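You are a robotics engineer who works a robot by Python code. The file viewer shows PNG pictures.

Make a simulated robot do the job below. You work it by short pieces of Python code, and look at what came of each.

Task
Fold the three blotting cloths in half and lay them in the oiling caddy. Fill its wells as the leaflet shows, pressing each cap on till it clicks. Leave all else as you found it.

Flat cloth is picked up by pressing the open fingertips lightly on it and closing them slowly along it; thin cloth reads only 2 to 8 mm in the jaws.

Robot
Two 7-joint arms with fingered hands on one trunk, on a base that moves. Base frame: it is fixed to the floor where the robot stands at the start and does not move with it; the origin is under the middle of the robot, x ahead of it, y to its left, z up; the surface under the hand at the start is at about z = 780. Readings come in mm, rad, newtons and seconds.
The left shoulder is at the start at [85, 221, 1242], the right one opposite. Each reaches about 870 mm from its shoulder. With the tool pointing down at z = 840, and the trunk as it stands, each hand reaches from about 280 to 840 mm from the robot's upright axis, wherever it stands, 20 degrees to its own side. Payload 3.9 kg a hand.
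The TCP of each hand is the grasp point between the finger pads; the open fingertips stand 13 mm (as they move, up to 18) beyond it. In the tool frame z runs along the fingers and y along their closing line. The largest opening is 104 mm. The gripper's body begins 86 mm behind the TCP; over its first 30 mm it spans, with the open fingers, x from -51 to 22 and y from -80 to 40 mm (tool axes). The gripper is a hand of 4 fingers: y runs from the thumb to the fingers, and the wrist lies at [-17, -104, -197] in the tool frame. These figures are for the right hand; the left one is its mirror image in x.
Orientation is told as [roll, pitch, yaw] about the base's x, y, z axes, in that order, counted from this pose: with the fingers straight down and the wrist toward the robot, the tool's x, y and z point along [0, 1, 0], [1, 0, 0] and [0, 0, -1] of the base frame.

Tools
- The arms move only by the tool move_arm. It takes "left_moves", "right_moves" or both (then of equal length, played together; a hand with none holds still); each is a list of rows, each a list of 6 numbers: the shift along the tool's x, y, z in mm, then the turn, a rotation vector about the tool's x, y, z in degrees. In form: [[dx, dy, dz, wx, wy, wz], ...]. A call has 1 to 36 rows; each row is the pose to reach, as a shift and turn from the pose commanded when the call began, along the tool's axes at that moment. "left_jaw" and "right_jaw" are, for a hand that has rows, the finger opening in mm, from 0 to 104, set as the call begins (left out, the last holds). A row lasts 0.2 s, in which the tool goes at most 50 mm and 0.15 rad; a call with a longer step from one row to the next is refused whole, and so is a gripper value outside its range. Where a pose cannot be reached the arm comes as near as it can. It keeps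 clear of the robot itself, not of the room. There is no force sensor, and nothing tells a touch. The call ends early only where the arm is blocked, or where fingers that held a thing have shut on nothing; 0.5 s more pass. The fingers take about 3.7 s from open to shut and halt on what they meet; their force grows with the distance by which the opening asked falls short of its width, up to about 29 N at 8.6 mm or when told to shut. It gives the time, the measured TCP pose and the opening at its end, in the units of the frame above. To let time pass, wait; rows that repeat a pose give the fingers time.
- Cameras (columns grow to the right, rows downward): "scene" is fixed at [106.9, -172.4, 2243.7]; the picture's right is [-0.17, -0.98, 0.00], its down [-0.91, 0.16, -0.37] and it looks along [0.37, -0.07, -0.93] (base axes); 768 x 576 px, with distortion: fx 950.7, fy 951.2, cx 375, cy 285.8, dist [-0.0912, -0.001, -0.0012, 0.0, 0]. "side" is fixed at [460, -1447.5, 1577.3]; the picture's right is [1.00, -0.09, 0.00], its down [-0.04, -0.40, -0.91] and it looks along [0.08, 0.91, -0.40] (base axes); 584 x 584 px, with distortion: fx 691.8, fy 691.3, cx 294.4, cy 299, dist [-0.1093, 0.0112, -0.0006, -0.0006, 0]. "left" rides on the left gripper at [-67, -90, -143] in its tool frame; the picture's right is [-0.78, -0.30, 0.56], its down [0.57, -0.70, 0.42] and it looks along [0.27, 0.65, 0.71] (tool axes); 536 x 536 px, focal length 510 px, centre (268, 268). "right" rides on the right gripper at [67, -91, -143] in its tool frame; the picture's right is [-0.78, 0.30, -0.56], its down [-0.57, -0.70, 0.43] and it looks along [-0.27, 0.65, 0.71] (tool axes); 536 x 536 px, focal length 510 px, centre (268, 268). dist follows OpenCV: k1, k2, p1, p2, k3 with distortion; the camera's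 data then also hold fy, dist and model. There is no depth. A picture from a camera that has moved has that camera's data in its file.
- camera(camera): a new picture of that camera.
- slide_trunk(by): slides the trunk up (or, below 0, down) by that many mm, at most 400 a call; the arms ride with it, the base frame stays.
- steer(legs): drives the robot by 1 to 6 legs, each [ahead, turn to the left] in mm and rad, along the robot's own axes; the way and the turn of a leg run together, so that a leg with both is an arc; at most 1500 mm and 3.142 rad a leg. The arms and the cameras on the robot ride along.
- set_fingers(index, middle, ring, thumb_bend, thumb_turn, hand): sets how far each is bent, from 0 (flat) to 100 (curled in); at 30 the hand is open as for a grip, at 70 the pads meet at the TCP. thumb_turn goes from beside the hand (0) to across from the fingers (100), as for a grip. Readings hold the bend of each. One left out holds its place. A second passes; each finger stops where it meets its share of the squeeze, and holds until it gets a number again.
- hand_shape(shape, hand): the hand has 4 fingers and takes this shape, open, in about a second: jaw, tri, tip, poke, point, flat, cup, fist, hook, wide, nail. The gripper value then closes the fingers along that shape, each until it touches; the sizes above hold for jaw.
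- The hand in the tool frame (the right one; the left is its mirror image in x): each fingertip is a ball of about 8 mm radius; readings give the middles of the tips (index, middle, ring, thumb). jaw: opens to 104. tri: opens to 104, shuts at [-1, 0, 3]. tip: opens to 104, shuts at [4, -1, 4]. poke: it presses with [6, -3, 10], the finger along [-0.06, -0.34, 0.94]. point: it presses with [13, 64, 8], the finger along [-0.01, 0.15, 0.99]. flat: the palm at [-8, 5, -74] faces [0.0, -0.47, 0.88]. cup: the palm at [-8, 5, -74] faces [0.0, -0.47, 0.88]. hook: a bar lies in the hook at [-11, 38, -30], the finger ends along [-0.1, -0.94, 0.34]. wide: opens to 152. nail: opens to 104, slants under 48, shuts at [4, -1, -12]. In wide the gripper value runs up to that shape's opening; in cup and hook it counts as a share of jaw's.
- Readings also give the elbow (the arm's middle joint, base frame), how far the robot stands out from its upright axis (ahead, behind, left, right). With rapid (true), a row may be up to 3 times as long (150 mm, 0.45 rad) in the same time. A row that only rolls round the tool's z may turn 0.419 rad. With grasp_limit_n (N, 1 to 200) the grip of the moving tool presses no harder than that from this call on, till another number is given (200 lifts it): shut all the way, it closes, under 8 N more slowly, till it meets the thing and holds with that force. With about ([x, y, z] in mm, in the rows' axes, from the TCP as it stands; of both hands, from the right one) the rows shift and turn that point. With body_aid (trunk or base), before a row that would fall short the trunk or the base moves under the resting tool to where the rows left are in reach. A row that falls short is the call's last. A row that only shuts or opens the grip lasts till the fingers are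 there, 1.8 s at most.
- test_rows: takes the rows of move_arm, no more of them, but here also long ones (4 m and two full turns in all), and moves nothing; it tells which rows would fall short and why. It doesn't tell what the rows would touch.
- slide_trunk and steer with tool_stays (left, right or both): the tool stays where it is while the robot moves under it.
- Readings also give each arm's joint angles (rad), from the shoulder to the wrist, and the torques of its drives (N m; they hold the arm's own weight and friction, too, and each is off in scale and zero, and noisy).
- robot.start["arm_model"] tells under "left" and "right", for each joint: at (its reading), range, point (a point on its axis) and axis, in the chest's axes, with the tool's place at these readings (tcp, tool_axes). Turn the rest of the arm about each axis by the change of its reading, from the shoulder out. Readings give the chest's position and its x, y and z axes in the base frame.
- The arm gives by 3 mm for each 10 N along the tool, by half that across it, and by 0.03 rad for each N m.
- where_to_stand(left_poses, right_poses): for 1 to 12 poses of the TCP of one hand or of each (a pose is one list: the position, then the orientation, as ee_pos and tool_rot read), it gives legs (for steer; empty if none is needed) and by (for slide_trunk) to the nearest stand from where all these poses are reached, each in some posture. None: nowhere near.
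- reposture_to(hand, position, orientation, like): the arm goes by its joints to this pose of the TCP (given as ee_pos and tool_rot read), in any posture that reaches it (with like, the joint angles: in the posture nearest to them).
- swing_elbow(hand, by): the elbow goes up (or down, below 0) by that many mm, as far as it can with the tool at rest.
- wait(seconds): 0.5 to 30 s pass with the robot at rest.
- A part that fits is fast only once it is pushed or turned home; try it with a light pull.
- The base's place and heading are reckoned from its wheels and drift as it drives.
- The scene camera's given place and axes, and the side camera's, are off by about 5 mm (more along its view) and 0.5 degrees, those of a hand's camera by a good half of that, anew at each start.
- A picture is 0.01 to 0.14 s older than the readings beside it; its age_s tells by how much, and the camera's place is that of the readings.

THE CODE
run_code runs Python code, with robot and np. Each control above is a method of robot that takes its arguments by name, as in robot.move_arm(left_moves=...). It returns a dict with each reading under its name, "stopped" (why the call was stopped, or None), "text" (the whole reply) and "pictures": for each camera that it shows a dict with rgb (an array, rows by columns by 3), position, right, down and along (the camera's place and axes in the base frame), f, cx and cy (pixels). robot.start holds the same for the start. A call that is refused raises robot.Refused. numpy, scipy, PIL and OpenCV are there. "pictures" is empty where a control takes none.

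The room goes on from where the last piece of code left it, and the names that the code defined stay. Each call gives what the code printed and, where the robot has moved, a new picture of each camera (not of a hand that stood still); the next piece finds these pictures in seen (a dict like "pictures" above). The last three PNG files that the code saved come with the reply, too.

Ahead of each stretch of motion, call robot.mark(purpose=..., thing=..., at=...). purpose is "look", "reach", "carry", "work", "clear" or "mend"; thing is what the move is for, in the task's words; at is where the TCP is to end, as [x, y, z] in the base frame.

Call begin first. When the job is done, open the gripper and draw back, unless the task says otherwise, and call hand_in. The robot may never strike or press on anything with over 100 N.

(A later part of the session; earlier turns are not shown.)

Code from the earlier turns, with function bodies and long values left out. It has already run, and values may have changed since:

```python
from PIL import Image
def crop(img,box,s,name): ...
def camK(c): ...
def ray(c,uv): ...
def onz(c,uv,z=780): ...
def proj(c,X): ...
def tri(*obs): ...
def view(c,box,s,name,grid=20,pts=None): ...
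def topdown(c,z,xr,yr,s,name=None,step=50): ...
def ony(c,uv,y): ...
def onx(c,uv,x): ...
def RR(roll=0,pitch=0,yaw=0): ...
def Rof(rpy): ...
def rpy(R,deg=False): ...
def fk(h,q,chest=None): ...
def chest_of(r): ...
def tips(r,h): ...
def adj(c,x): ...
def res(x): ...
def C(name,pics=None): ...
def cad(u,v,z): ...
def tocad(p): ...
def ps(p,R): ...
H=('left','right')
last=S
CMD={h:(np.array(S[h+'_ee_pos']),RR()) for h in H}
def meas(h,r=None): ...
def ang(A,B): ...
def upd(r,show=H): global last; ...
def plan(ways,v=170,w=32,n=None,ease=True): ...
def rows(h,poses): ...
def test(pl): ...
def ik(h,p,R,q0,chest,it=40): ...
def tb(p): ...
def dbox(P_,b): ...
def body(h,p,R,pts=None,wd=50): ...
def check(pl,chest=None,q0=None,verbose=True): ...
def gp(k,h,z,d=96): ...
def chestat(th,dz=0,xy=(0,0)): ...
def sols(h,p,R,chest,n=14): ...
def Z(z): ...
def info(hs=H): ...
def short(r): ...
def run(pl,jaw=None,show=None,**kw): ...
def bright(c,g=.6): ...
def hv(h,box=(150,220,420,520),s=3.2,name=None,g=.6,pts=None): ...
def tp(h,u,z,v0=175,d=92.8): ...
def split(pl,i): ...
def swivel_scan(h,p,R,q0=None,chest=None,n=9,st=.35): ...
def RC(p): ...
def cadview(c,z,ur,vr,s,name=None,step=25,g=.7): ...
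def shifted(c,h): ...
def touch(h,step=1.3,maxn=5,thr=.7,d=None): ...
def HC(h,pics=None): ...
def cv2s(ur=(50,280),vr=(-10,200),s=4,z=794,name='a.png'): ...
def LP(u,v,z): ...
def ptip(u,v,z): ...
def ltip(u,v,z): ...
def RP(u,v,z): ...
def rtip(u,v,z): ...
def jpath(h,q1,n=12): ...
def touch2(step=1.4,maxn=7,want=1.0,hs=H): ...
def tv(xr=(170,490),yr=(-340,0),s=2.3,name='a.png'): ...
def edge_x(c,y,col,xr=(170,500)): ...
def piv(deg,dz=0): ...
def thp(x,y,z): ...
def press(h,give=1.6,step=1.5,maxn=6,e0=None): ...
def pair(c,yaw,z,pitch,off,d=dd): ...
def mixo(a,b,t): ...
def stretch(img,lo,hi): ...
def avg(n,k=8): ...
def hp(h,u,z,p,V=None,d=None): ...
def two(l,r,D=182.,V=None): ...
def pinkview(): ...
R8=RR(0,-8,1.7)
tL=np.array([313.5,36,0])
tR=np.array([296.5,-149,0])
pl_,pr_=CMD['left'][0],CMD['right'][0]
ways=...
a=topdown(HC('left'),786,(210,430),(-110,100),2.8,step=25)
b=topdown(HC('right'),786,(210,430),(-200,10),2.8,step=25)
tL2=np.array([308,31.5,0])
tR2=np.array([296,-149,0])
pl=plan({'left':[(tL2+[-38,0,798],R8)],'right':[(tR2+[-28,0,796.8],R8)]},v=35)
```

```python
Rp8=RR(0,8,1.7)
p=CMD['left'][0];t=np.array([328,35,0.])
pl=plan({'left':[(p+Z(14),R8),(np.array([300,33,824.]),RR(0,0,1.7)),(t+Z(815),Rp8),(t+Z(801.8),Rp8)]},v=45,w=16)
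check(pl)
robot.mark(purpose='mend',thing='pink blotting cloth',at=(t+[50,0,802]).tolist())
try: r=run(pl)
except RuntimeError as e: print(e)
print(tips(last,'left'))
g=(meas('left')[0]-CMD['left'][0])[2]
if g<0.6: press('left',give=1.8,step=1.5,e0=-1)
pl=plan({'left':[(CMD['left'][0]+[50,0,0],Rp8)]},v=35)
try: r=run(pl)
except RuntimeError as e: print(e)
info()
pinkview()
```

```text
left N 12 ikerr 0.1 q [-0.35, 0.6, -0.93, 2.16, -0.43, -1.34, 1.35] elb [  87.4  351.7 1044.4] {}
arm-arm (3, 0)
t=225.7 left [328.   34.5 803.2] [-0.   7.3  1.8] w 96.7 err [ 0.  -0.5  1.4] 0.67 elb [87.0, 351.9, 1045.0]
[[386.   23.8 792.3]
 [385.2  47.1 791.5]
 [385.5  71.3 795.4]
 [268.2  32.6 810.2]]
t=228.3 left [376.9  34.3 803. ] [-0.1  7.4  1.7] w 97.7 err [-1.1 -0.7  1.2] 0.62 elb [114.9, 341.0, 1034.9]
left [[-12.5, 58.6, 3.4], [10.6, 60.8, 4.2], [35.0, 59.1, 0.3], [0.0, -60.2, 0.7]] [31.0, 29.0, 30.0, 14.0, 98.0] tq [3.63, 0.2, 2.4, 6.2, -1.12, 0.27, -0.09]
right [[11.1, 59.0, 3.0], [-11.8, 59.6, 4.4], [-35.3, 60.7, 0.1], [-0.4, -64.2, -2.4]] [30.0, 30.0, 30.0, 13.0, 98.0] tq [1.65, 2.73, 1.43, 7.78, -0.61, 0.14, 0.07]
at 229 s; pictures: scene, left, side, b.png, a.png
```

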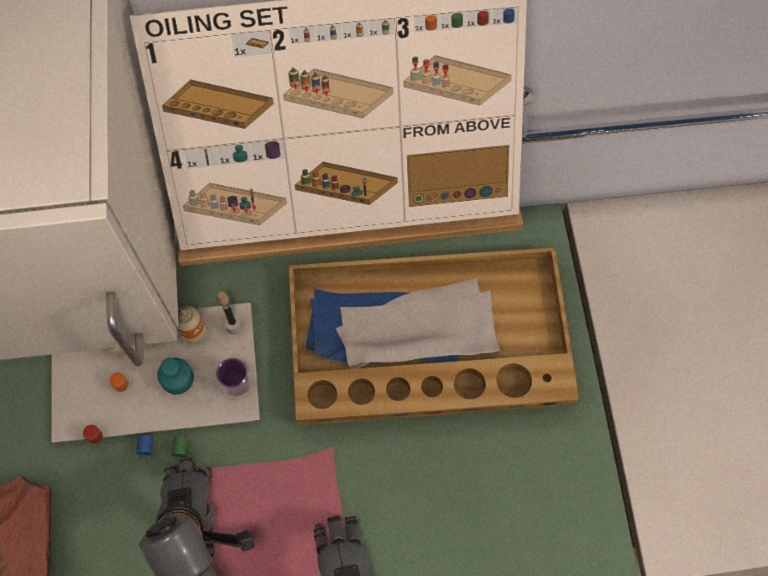

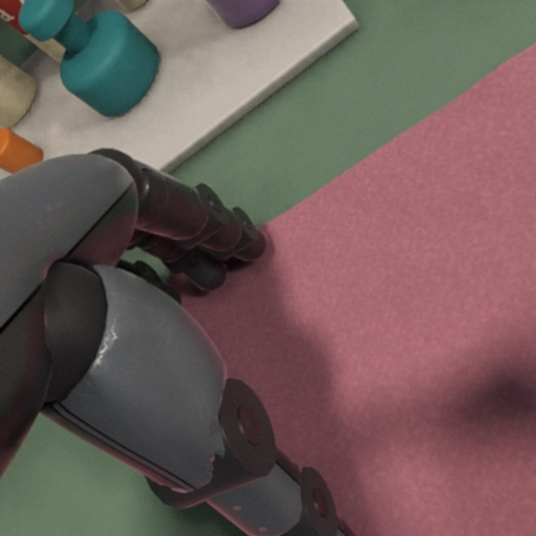

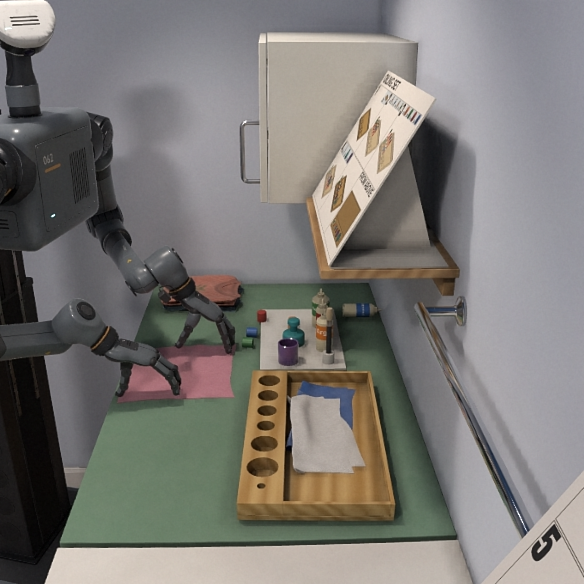

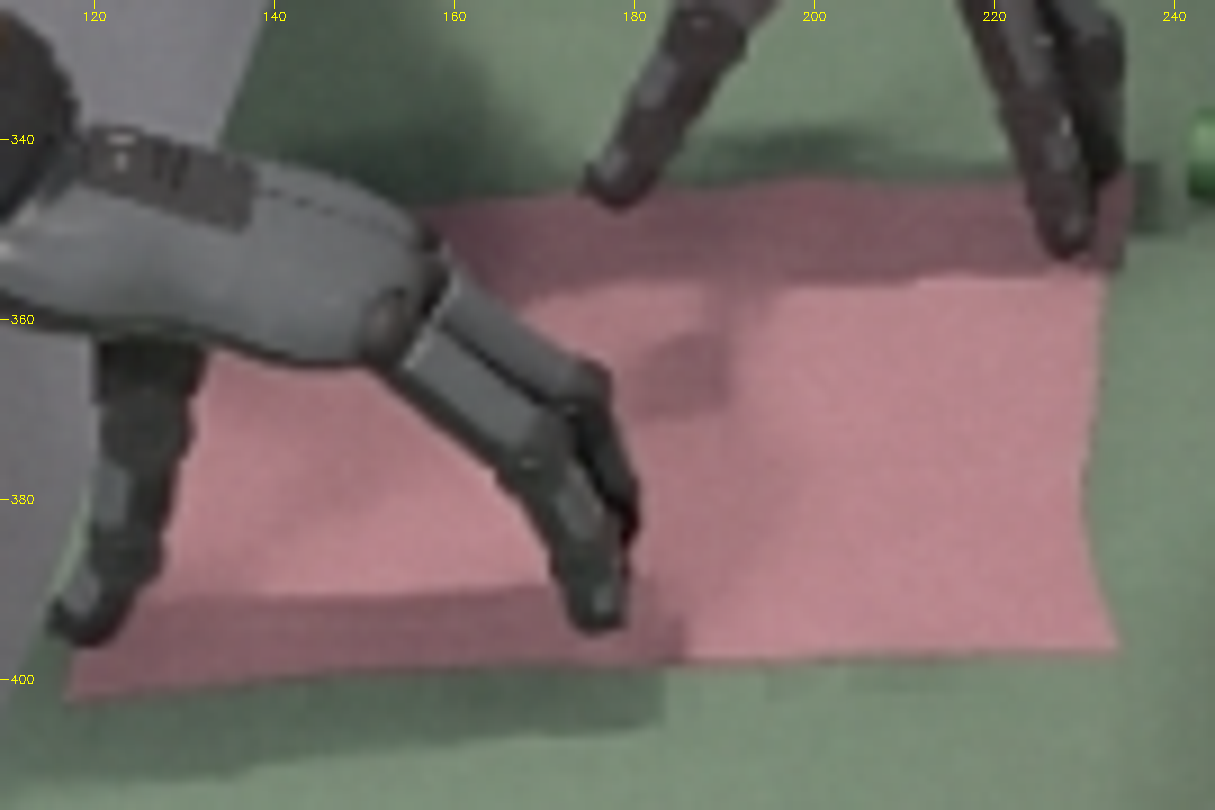

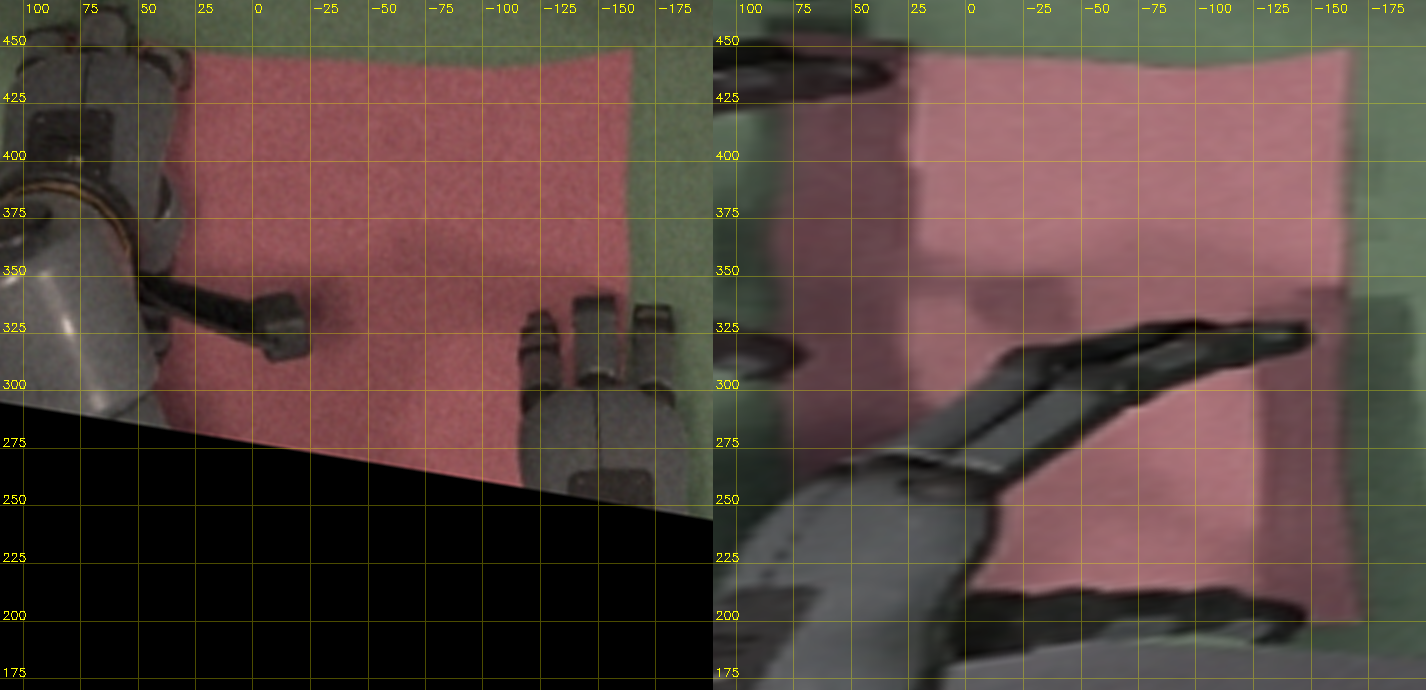

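```python
RQ=RR(0,-1.0,0)
tL=np.array([344.5,38,0]);tR=np.array([344,-147.5,0])
pl_,pr_=CMD['left'][0],CMD['right'][0]
ways={'left':[(pl_+Z(10),CMD['left'][1]),(np.array([360,37,818.]),RR(0,3,.8)),(tL+Z(812),RQ)],
      'right':[(pr_+Z(12),CMD['right'][1]),(np.array([305,-148,818.]),RR(0,-4,.8)),(tR+Z(812),RQ)]}
pl=plan(ways,v=55,w=14);check(pl)
robot.mark(purpose='reach',thing='pink blotting cloth',at=(tR+Z(793)).tolist())
try: r=run(pl)
except RuntimeError as e: print(e)
for h in H: r=upd(robot.set_fingers(index=70,middle=70,ring=70,thumb_bend=30,hand=h),[h])
info()
for h in H: print(h,tips(last,h))
pinkview()
```

```text
left N 11 ikerr 0.2 q [-0.37, 0.63, -0.94, 2.14, -0.61, -1.25, 1.41] elb [  83.7  360.4 1051.1] {}
right N 11 ikerr 0.1 q [0.07, 0.7, -1.17, 2.06, -0.27, -1.08, 1.12] elb [ -14.2 -399.9 1047.4] {}
arm-arm (7, 9)
t=232.5 left [344.1  38.  811.9] [-0.1 -0.8 -0.1] w 97.7 err [-0.4  0.  -0.1] 0.26 elb [85.1, 360.8, 1052.0]
t=232.5 right [ 344.3 -148.4  811.2] [ 0.1 -1.3 -0.2] w 101.7 err [ 0.3 -0.9 -0.8] 0.41 elb [-16.3, -399.9, 1047.0]
t=234.0 left [344.1  38.  811.8] [-0.1 -0.8 -0.1] w 58.6 err [-0.4  0.  -0.2] 0.26 elb [85.1, 360.8, 1052.0]
t=235.3 right [ 344.1 -148.2  811.1] [ 0.1 -1.4 -0.2] w 57.4 err [ 0.1 -0.7 -0.9] 0.45 elb [-16.3, -399.9, 1047.0]
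left [[-6.8, 8.0, 4.9], [11.1, 8.2, 4.4], [29.9, 8.0, 0.0], [0.0, -60.2, 0.7]] [70.0, 70.0, 70.0, 37.0, 98.0] tq [0.45, -0.3, 1.54, 7.84, -1.3, 0.15, -0.06]
right [[7.8, 11.7, 6.2], [-10.9, 18.7, 7.5], [-30.4, 14.2, 1.2], [0.0, -60.8, 1.5]] [64.0, 60.0, 65.0, 34.0, 97.0] tq [7.95, 1.15, 3.81, 8.67, -0.99, 0.27, 0.12]
left [[352.2  31.2 807. ]
 [352.4  49.1 807.5]
 [352.2  67.9 811.9]
 [283.9  38.1 810.3]]
right [[ 356.  -140.4  805.2]
 [ 362.9 -159.2  804. ]
 [ 358.2 -178.7  810.2]
 [ 283.4 -148.   808.1]]
at 235 s; pictures: scene, right, left, side, b.png, a.png
```

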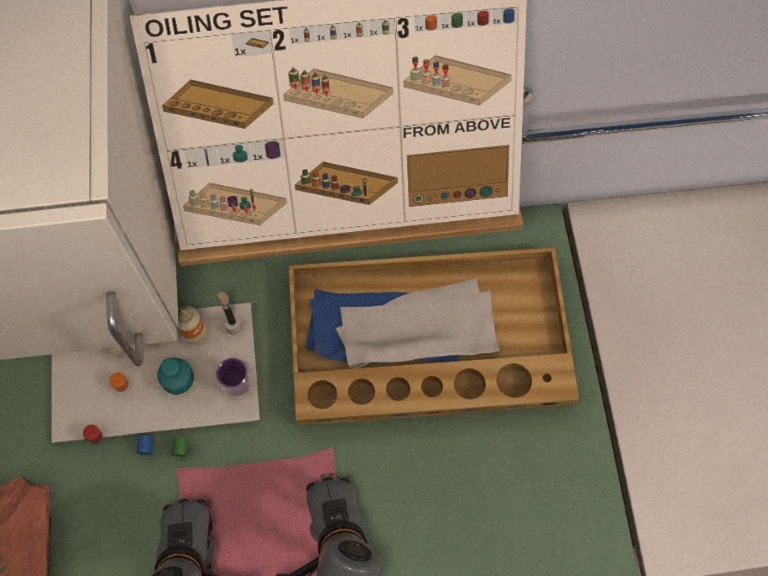

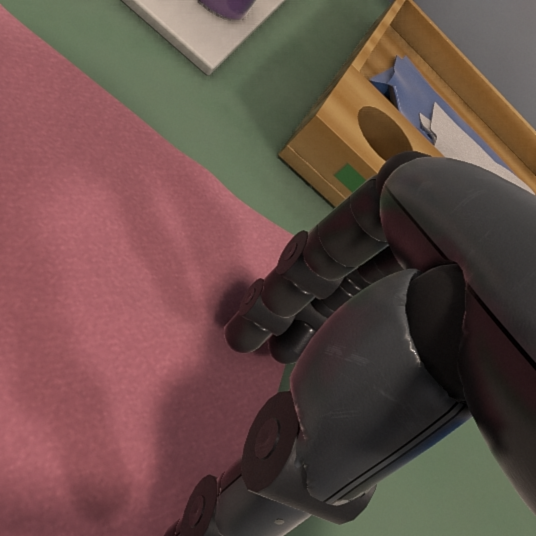

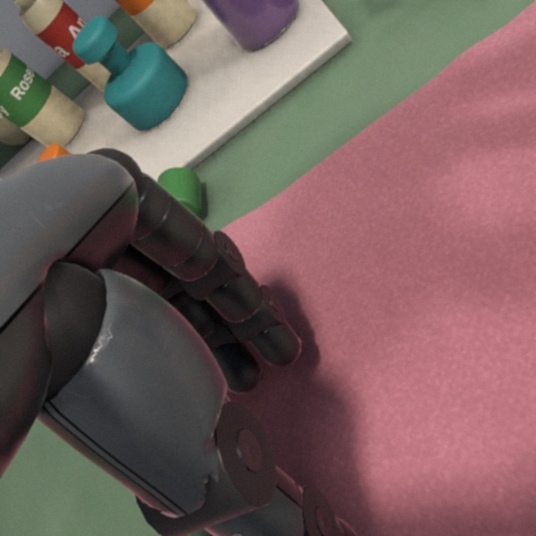

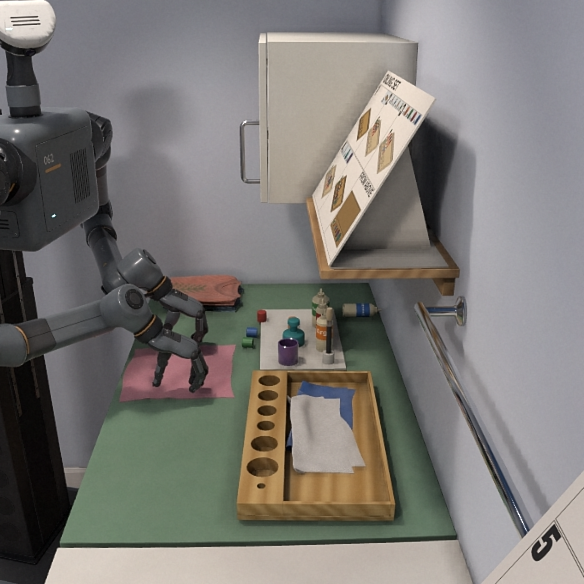

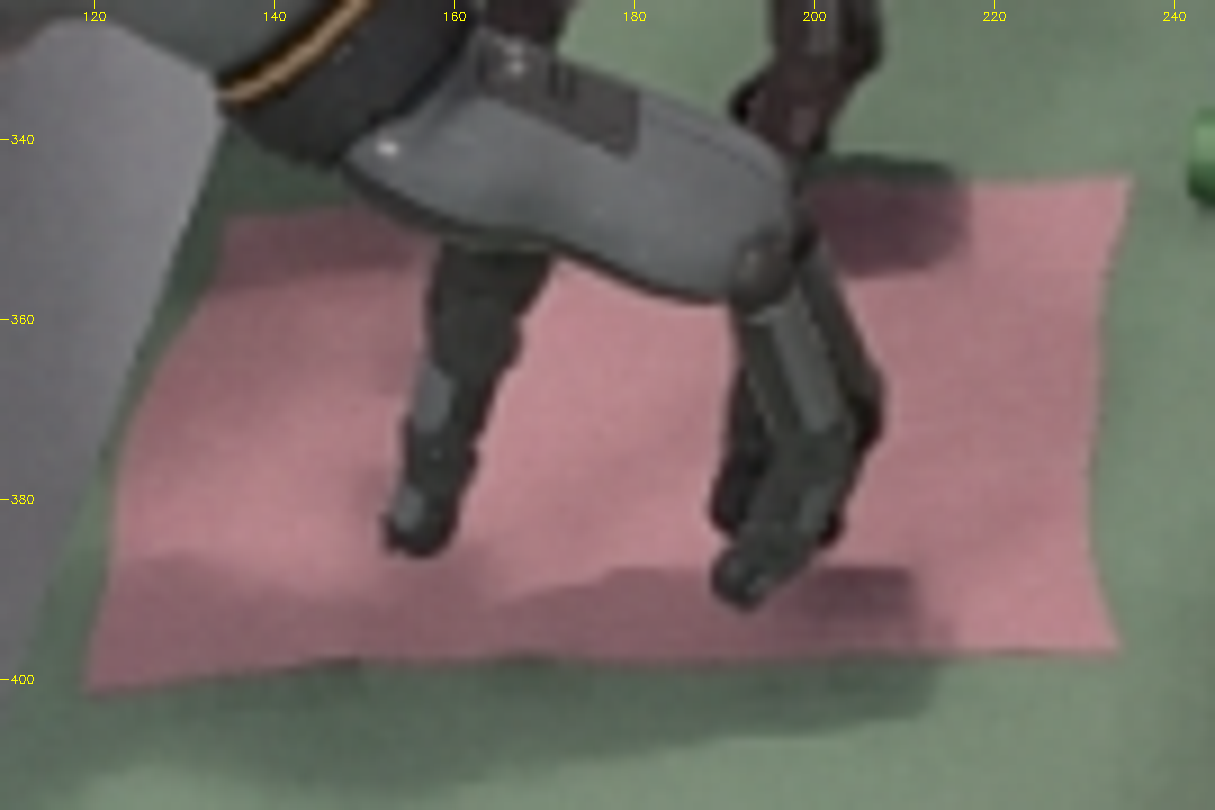

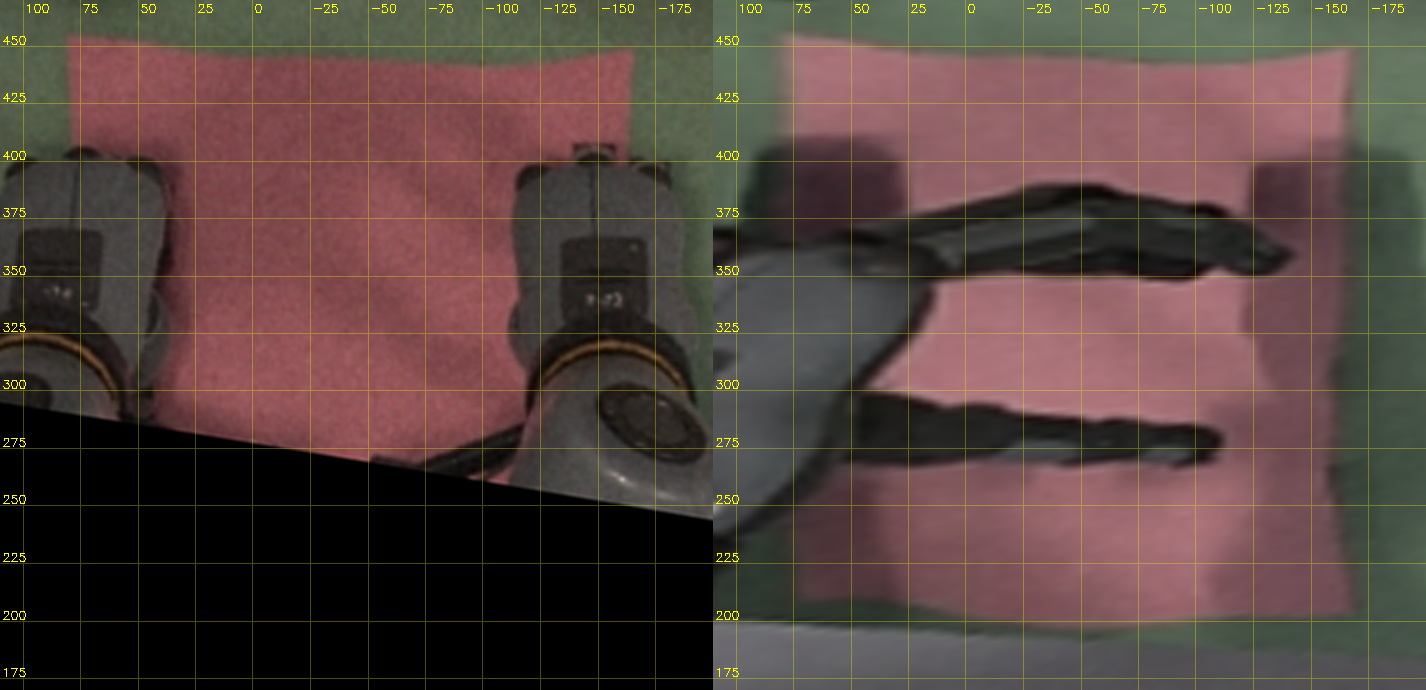

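```python
R3=RR(0,-3,-1)
tL=np.array([350,40,0]);tR=np.array([345.5,-143.5,0])
pl=plan({'left':[(tL+Z(802),R3),(tL+Z(793.3),R3)],'right':[(tR+Z(800),R3),(tR+Z(791.5),R3)]},v=28,w=10)
try: r=run(pl)
except RuntimeError as e: print(e)
info()
for h in H: print(h,tips(last,h))
```

```text
t=236.7 left [349.7  39.4 795.4] [ 0.  -2.9 -1. ] w 53.6 err [-0.3 -0.6  2.1] 0.08 elb [86.9, 361.0, 1050.9]
t=236.7 right [ 345.2 -143.7  793.6] [-0.1 -2.9 -1. ] w 53.0 err [-0.3 -0.2  2.1] 0.18 elb [-16.9, -392.2, 1042.1]
left [[-6.8, 8.0, 4.9], [11.1, 8.2, 4.4], [29.9, 8.0, 0.0], [0.0, -60.2, 0.7]] [70.0, 70.0, 70.0, 37.0, 98.0] tq [-0.57, 0.07, 0.11, 5.27, -0.33, 0.4, -0.09]
right [[7.0, 6.6, 3.4], [-10.8, 8.0, 3.3], [-30.0, 7.6, 0.0], [0.0, -60.8, 1.5]] [70.0, 70.0, 70.0, 30.0, 98.0] tq [6.01, 0.85, 2.44, 7.11, -0.39, 0.02, 0.05]
left [[357.8  32.5 790.9]
 [358.3  50.3 791.4]
 [358.2  69.2 795.8]
 [289.6  40.5 791.6]]
right [[ 352.1 -136.8  790.5]
 [ 353.2 -154.6  790.7]
 [ 352.3 -173.8  794. ]
 [ 284.6 -142.7  789.1]]
at 237 s; pictures: scene, right, left, side
```

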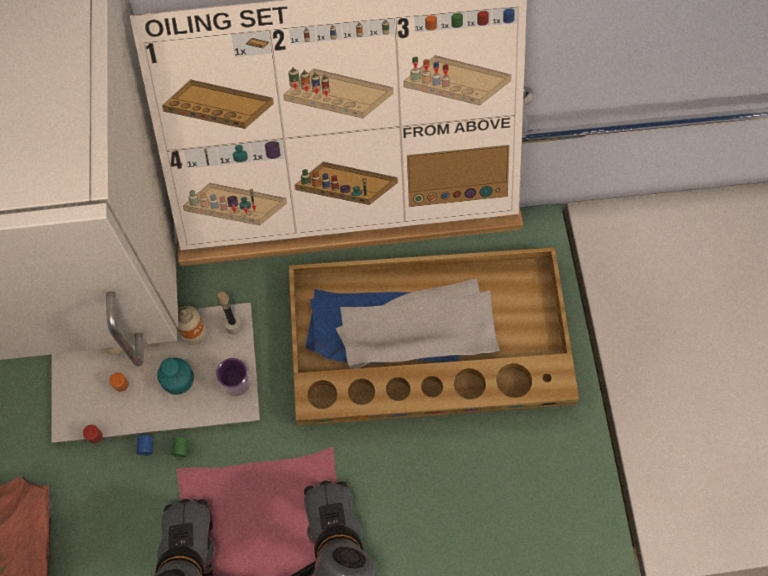

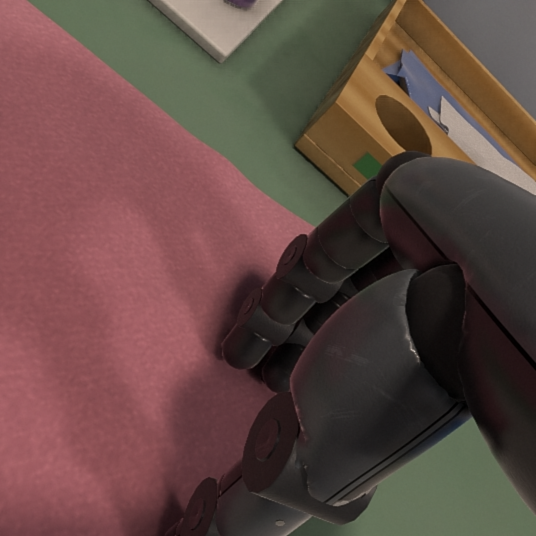

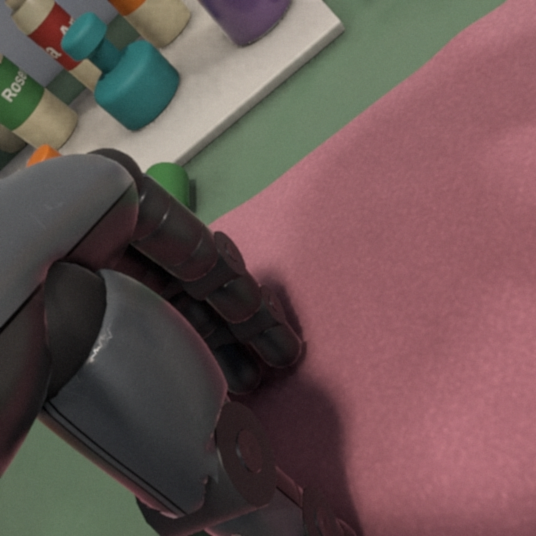

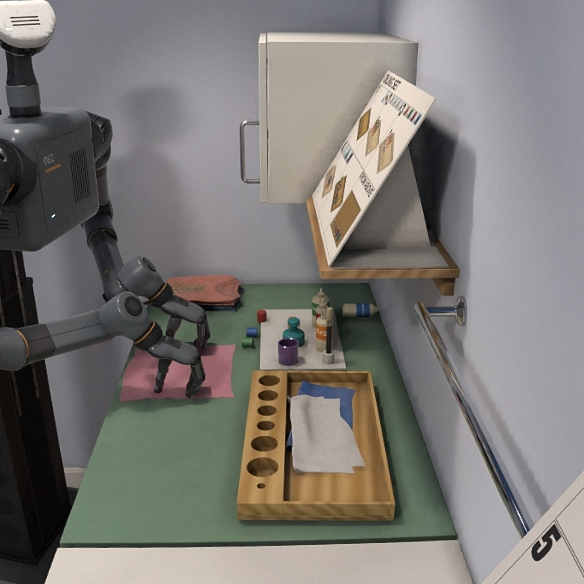

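```python
robot.mark(purpose='work',thing='pink blotting cloth',at=CMD['right'][0].tolist())
for h in ['right','left']: r=upd(robot.set_fingers(thumb_bend=48,hand=h),[h])
info()
for h in H: print(h,tips(last,h))
pinkview()
```

```text
t=237.6 right [ 342.3 -143.   794.3] [-0.1 -2.3 -0.9] w 39.1 err [-3.2  0.5  2.8] 0.72 elb [-17.0, -393.1, 1042.0]
t=238.6 left [345.4  39.2 795.9] [ 0.  -2.  -1.1] w 40.3 err [-4.6 -0.8  2.6] 1.0 elb [86.8, 361.9, 1051.0]
left [[-6.8, 8.0, 4.9], [11.1, 8.2, 4.4], [29.9, 8.0, 0.0], [-0.7, -46.4, 2.5]] [70.0, 70.0, 70.0, 47.0, 98.0] tq [2.04, 0.27, 3.08, 5.6, -1.35, 0.14, 0.0]
right [[7.4, 8.4, 4.3], [-11.0, 8.0, 4.5], [-30.0, 7.6, 0.0], [1.7, -44.4, 3.0]] [70.0, 70.0, 70.0, 50.0, 98.0] tq [8.3, 1.13, 4.11, 5.63, -0.98, 0.37, 0.15]
left [[353.4  32.2 791.3]
 [354.   50.1 791.8]
 [354.   68.9 796.2]
 [299.1  39.4 791.8]]
right [[ 350.8 -135.8  790.5]
 [ 350.1 -154.2  790.4]
 [ 349.3 -173.2  794.9]
 [ 297.9 -140.8  789.6]]
at 239 s; pictures: scene, right, left, side, b.png, a.png
```

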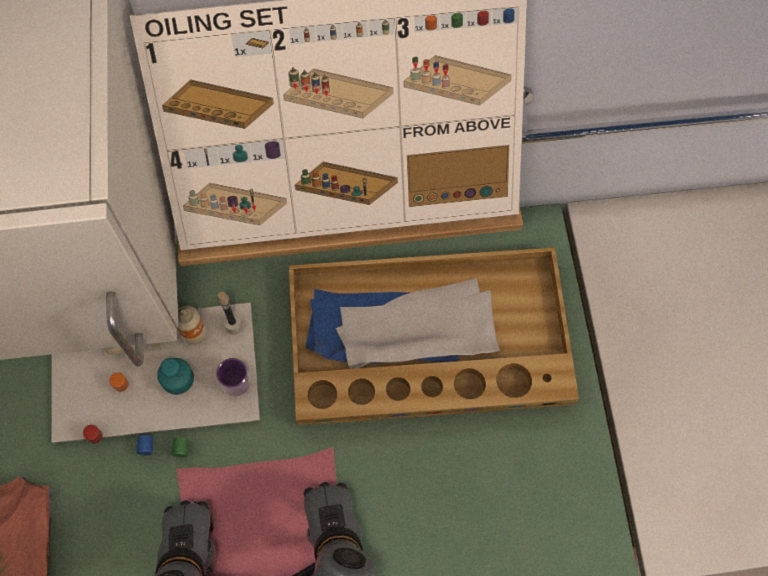

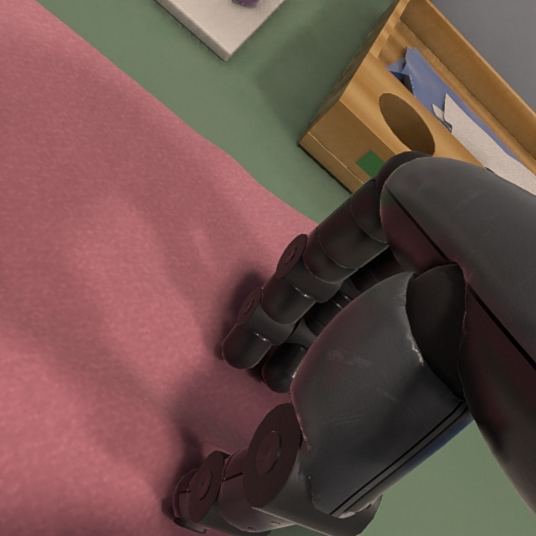

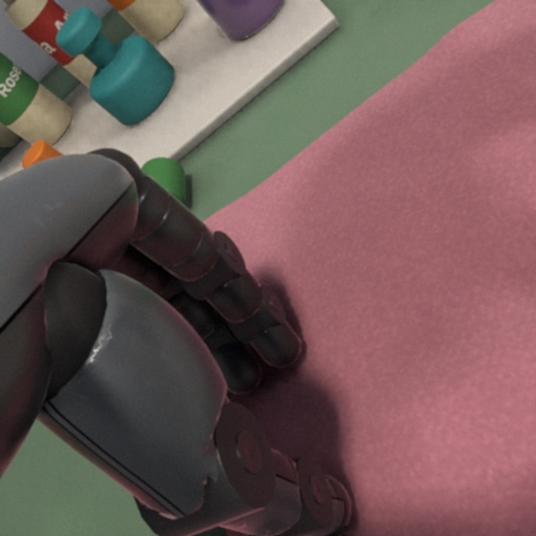

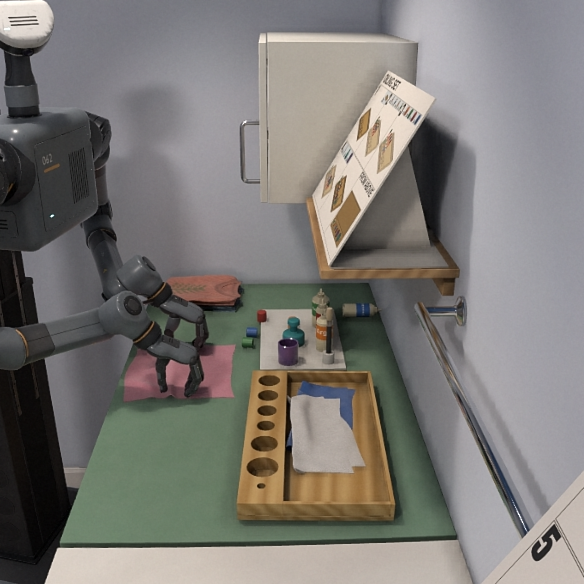

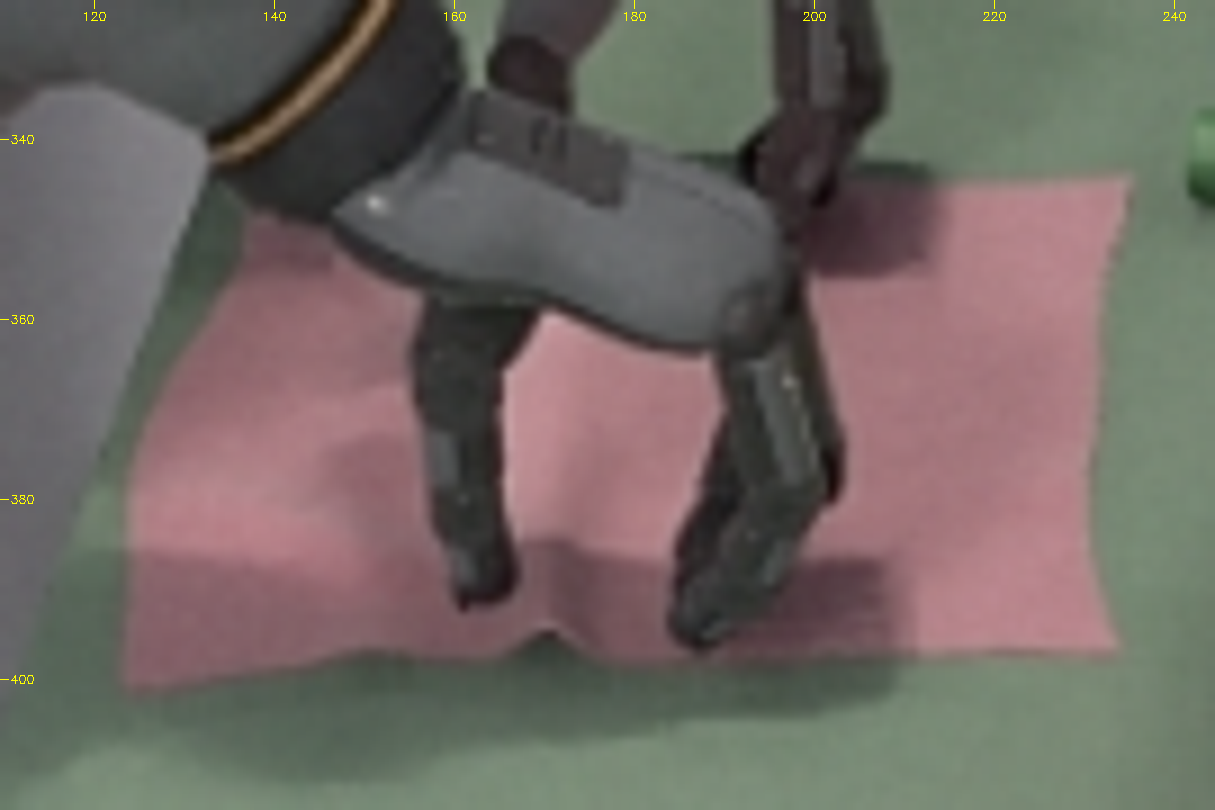

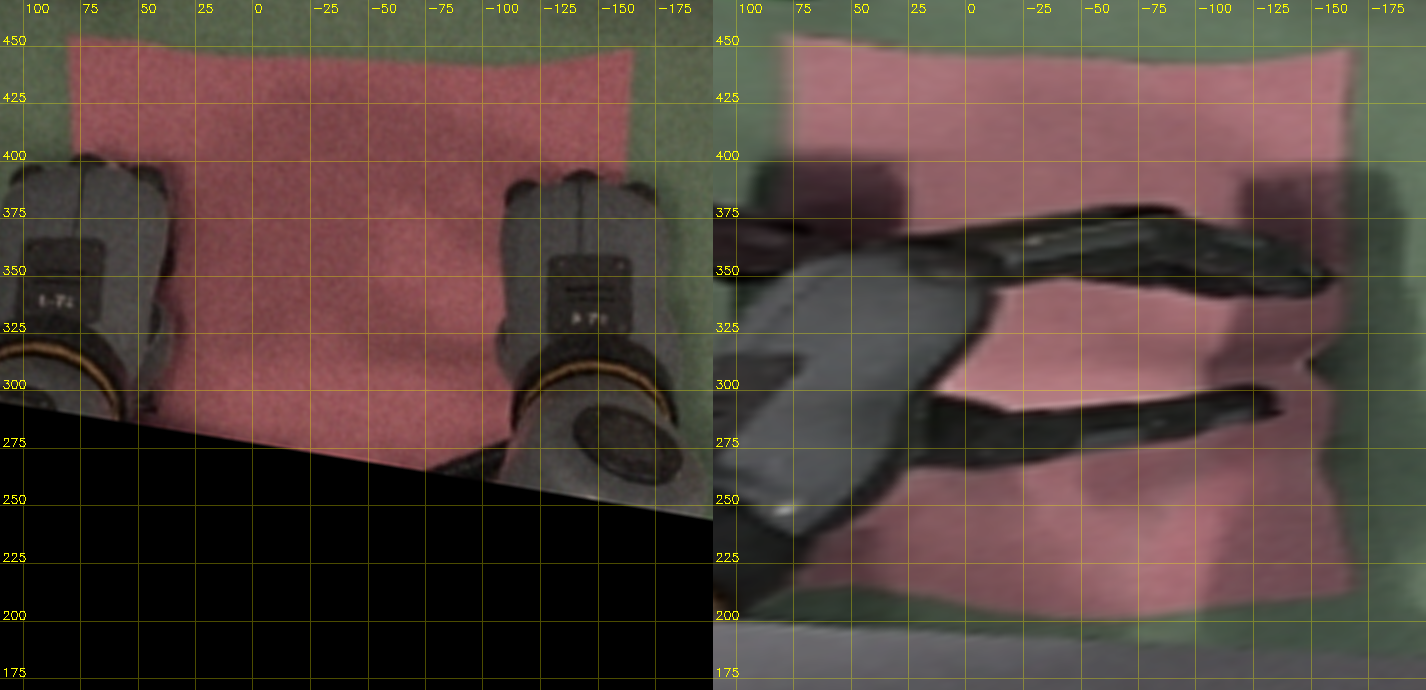

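```python
for h in ['right','left']: r=upd(robot.set_fingers(thumb_bend=61,hand=h),[h])
info()
for h in H: print(h,tips(last,h))
pinkview()
```

```text
t=239.5 right [ 341.6 -142.9  795.7] [-0.  -2.5 -0.8] w 26.0 err [-3.9  0.6  4.2] 0.57 elb [-16.0, -393.1, 1042.9]
t=240.4 left [344.9  38.8 797.4] [-0.1 -2.  -1.1] w 29.4 err [-5.1 -1.2  4.1] 1.01 elb [86.9, 362.0, 1052.0]
left [[-6.8, 8.0, 4.9], [11.1, 8.2, 4.4], [29.9, 8.0, 0.0], [-2.9, -36.7, 3.7]] [70.0, 70.0, 70.0, 53.0, 98.0] tq [1.62, 1.21, 2.95, 4.8, -1.19, 0.31, 0.07]
right [[7.4, 8.4, 4.3], [-11.0, 8.0, 4.5], [-30.0, 7.6, 0.0], [4.0, -31.8, 4.8]] [70.0, 70.0, 70.0, 57.0, 98.0] tq [8.14, 1.04, 4.08, 5.29, -0.8, 0.38, 0.17]
left [[352.9  31.8 792.8]
 [353.5  49.7 793.3]
 [353.5  68.5 797.6]
 [308.3  36.6 792.4]]
right [[ 350.1 -135.6  791.8]
 [ 349.4 -154.   791.5]
 [ 348.6 -173.   796. ]
 [ 309.9 -138.5  789.5]]
at 240 s; pictures: scene, right, left, side, b.png, a.png
```

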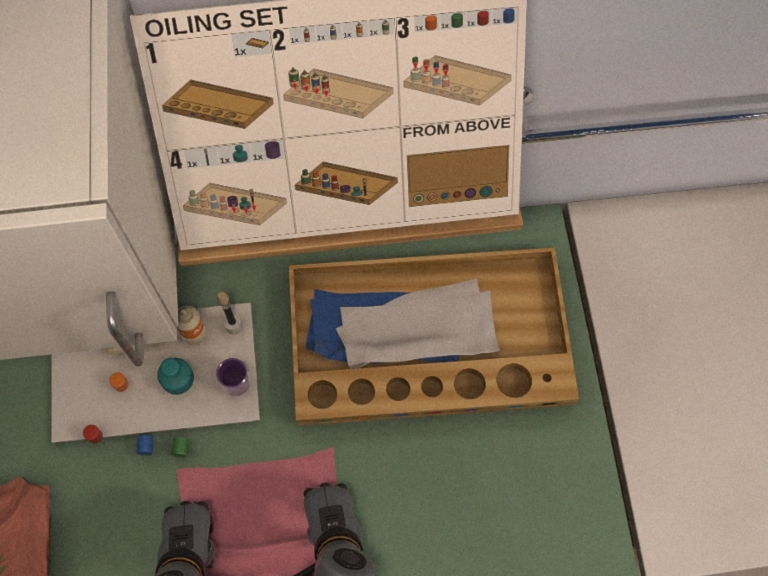

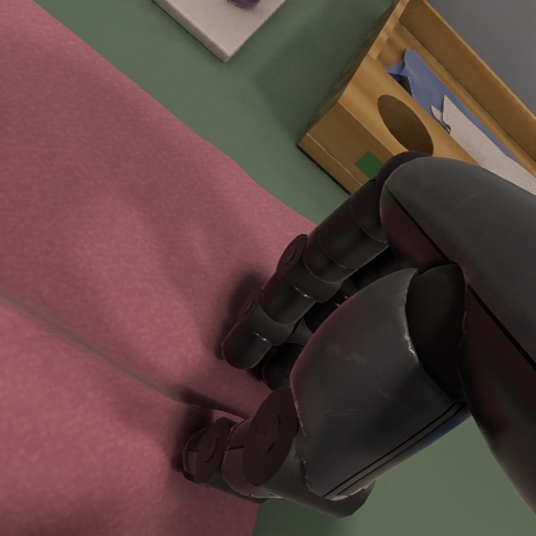

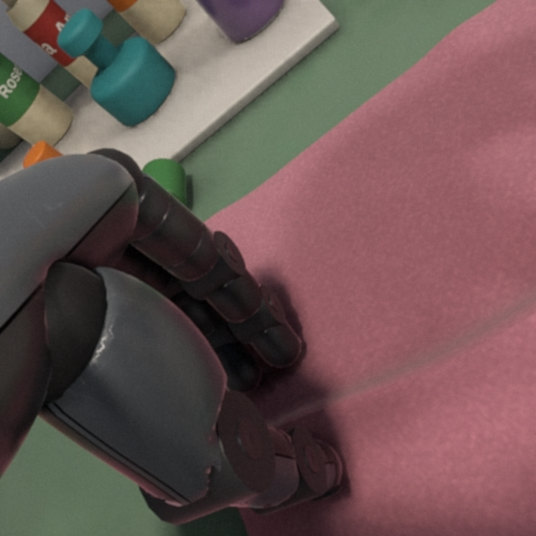

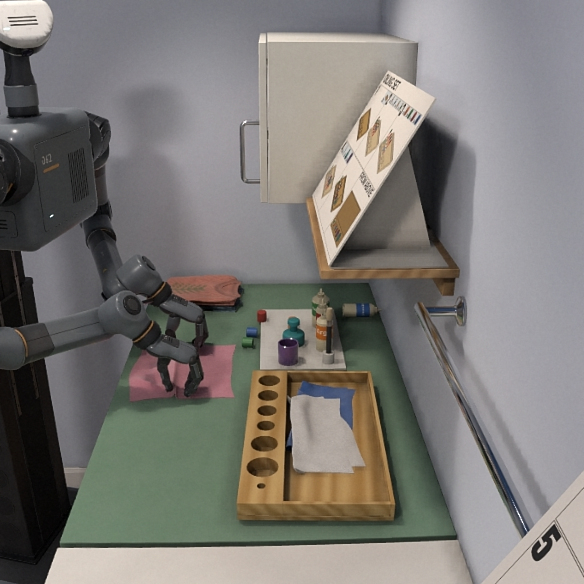

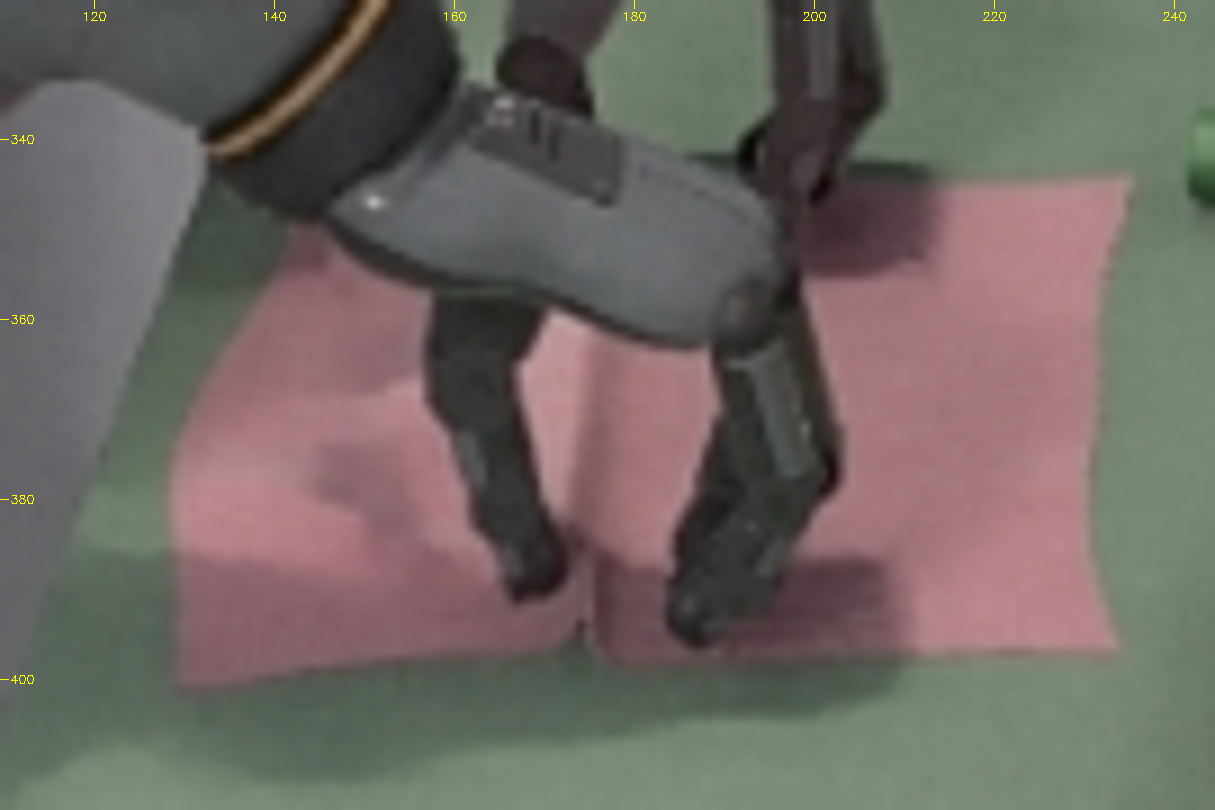

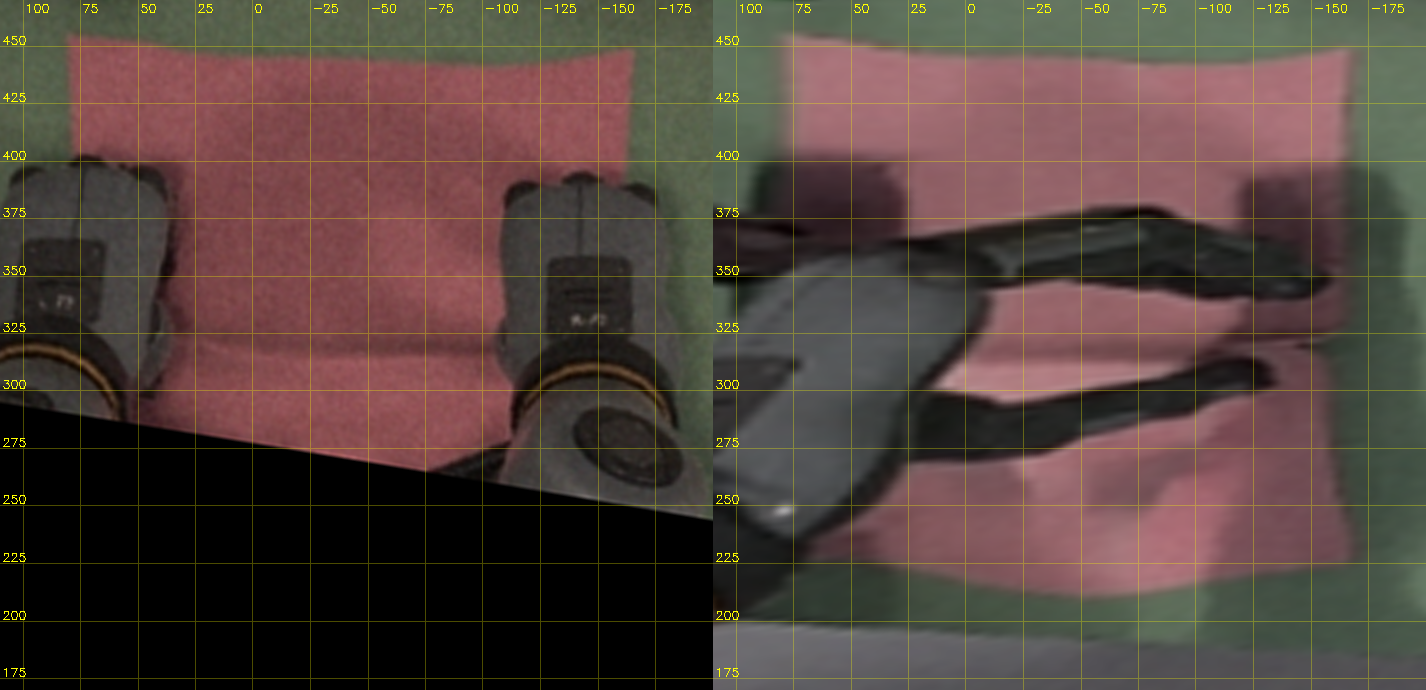

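```python
try: r=run({h:[(CMD[h][0]+[1,0,1.0],RR(0,-2.5,-1))] for h in H},show=[])
except RuntimeError as e: print(e)
for h in ['left','right']: r=upd(robot.set_fingers(thumb_bend=72,hand=h),[h])
info()
for h in H: print(h,tips(last,h))
pinkview()
```

```text
t=242.1 left [346.3  39.2 798.1] [-0.1 -2.2 -1.1] w 12.1 err [-4.7 -0.8  3.8] 0.34 elb [86.9, 362.0, 1052.0]
t=243.2 right [ 342.9 -143.   795.4] [ 0.1 -2.4 -0.7] w 5.9 err [-3.6  0.5  2.9] 0.33 elb [-14.7, -392.9, 1042.9]
left [[-6.8, 8.0, 4.9], [11.1, 8.2, 4.4], [29.9, 8.0, 0.0], [-6.2, -15.9, 5.1]] [70.0, 70.0, 70.0, 70.0, 98.0] tq [1.22, 1.21, 2.75, 4.91, -0.97, 0.19, 0.0]
right [[7.4, 8.4, 4.3], [-11.0, 8.0, 4.5], [-30.0, 7.6, 0.0], [6.3, -13.4, 4.2]] [70.0, 70.0, 70.0, 70.0, 98.0] tq [7.53, 1.07, 4.22, 5.47, -0.93, 0.33, 0.18]
left [[354.7  32.2 793.2]
 [355.2  50.1 793.6]
 [355.2  68.9 797.9]
 [330.8  33.3 792. ]]
right [[ 351.6 -135.7  791.5]
 [ 350.9 -154.1  791.2]
 [ 350.1 -173.1  795.7]
 [ 329.8 -136.5  790.6]]
at 243 s; pictures: scene, right, left, side, b.png, a.png
```

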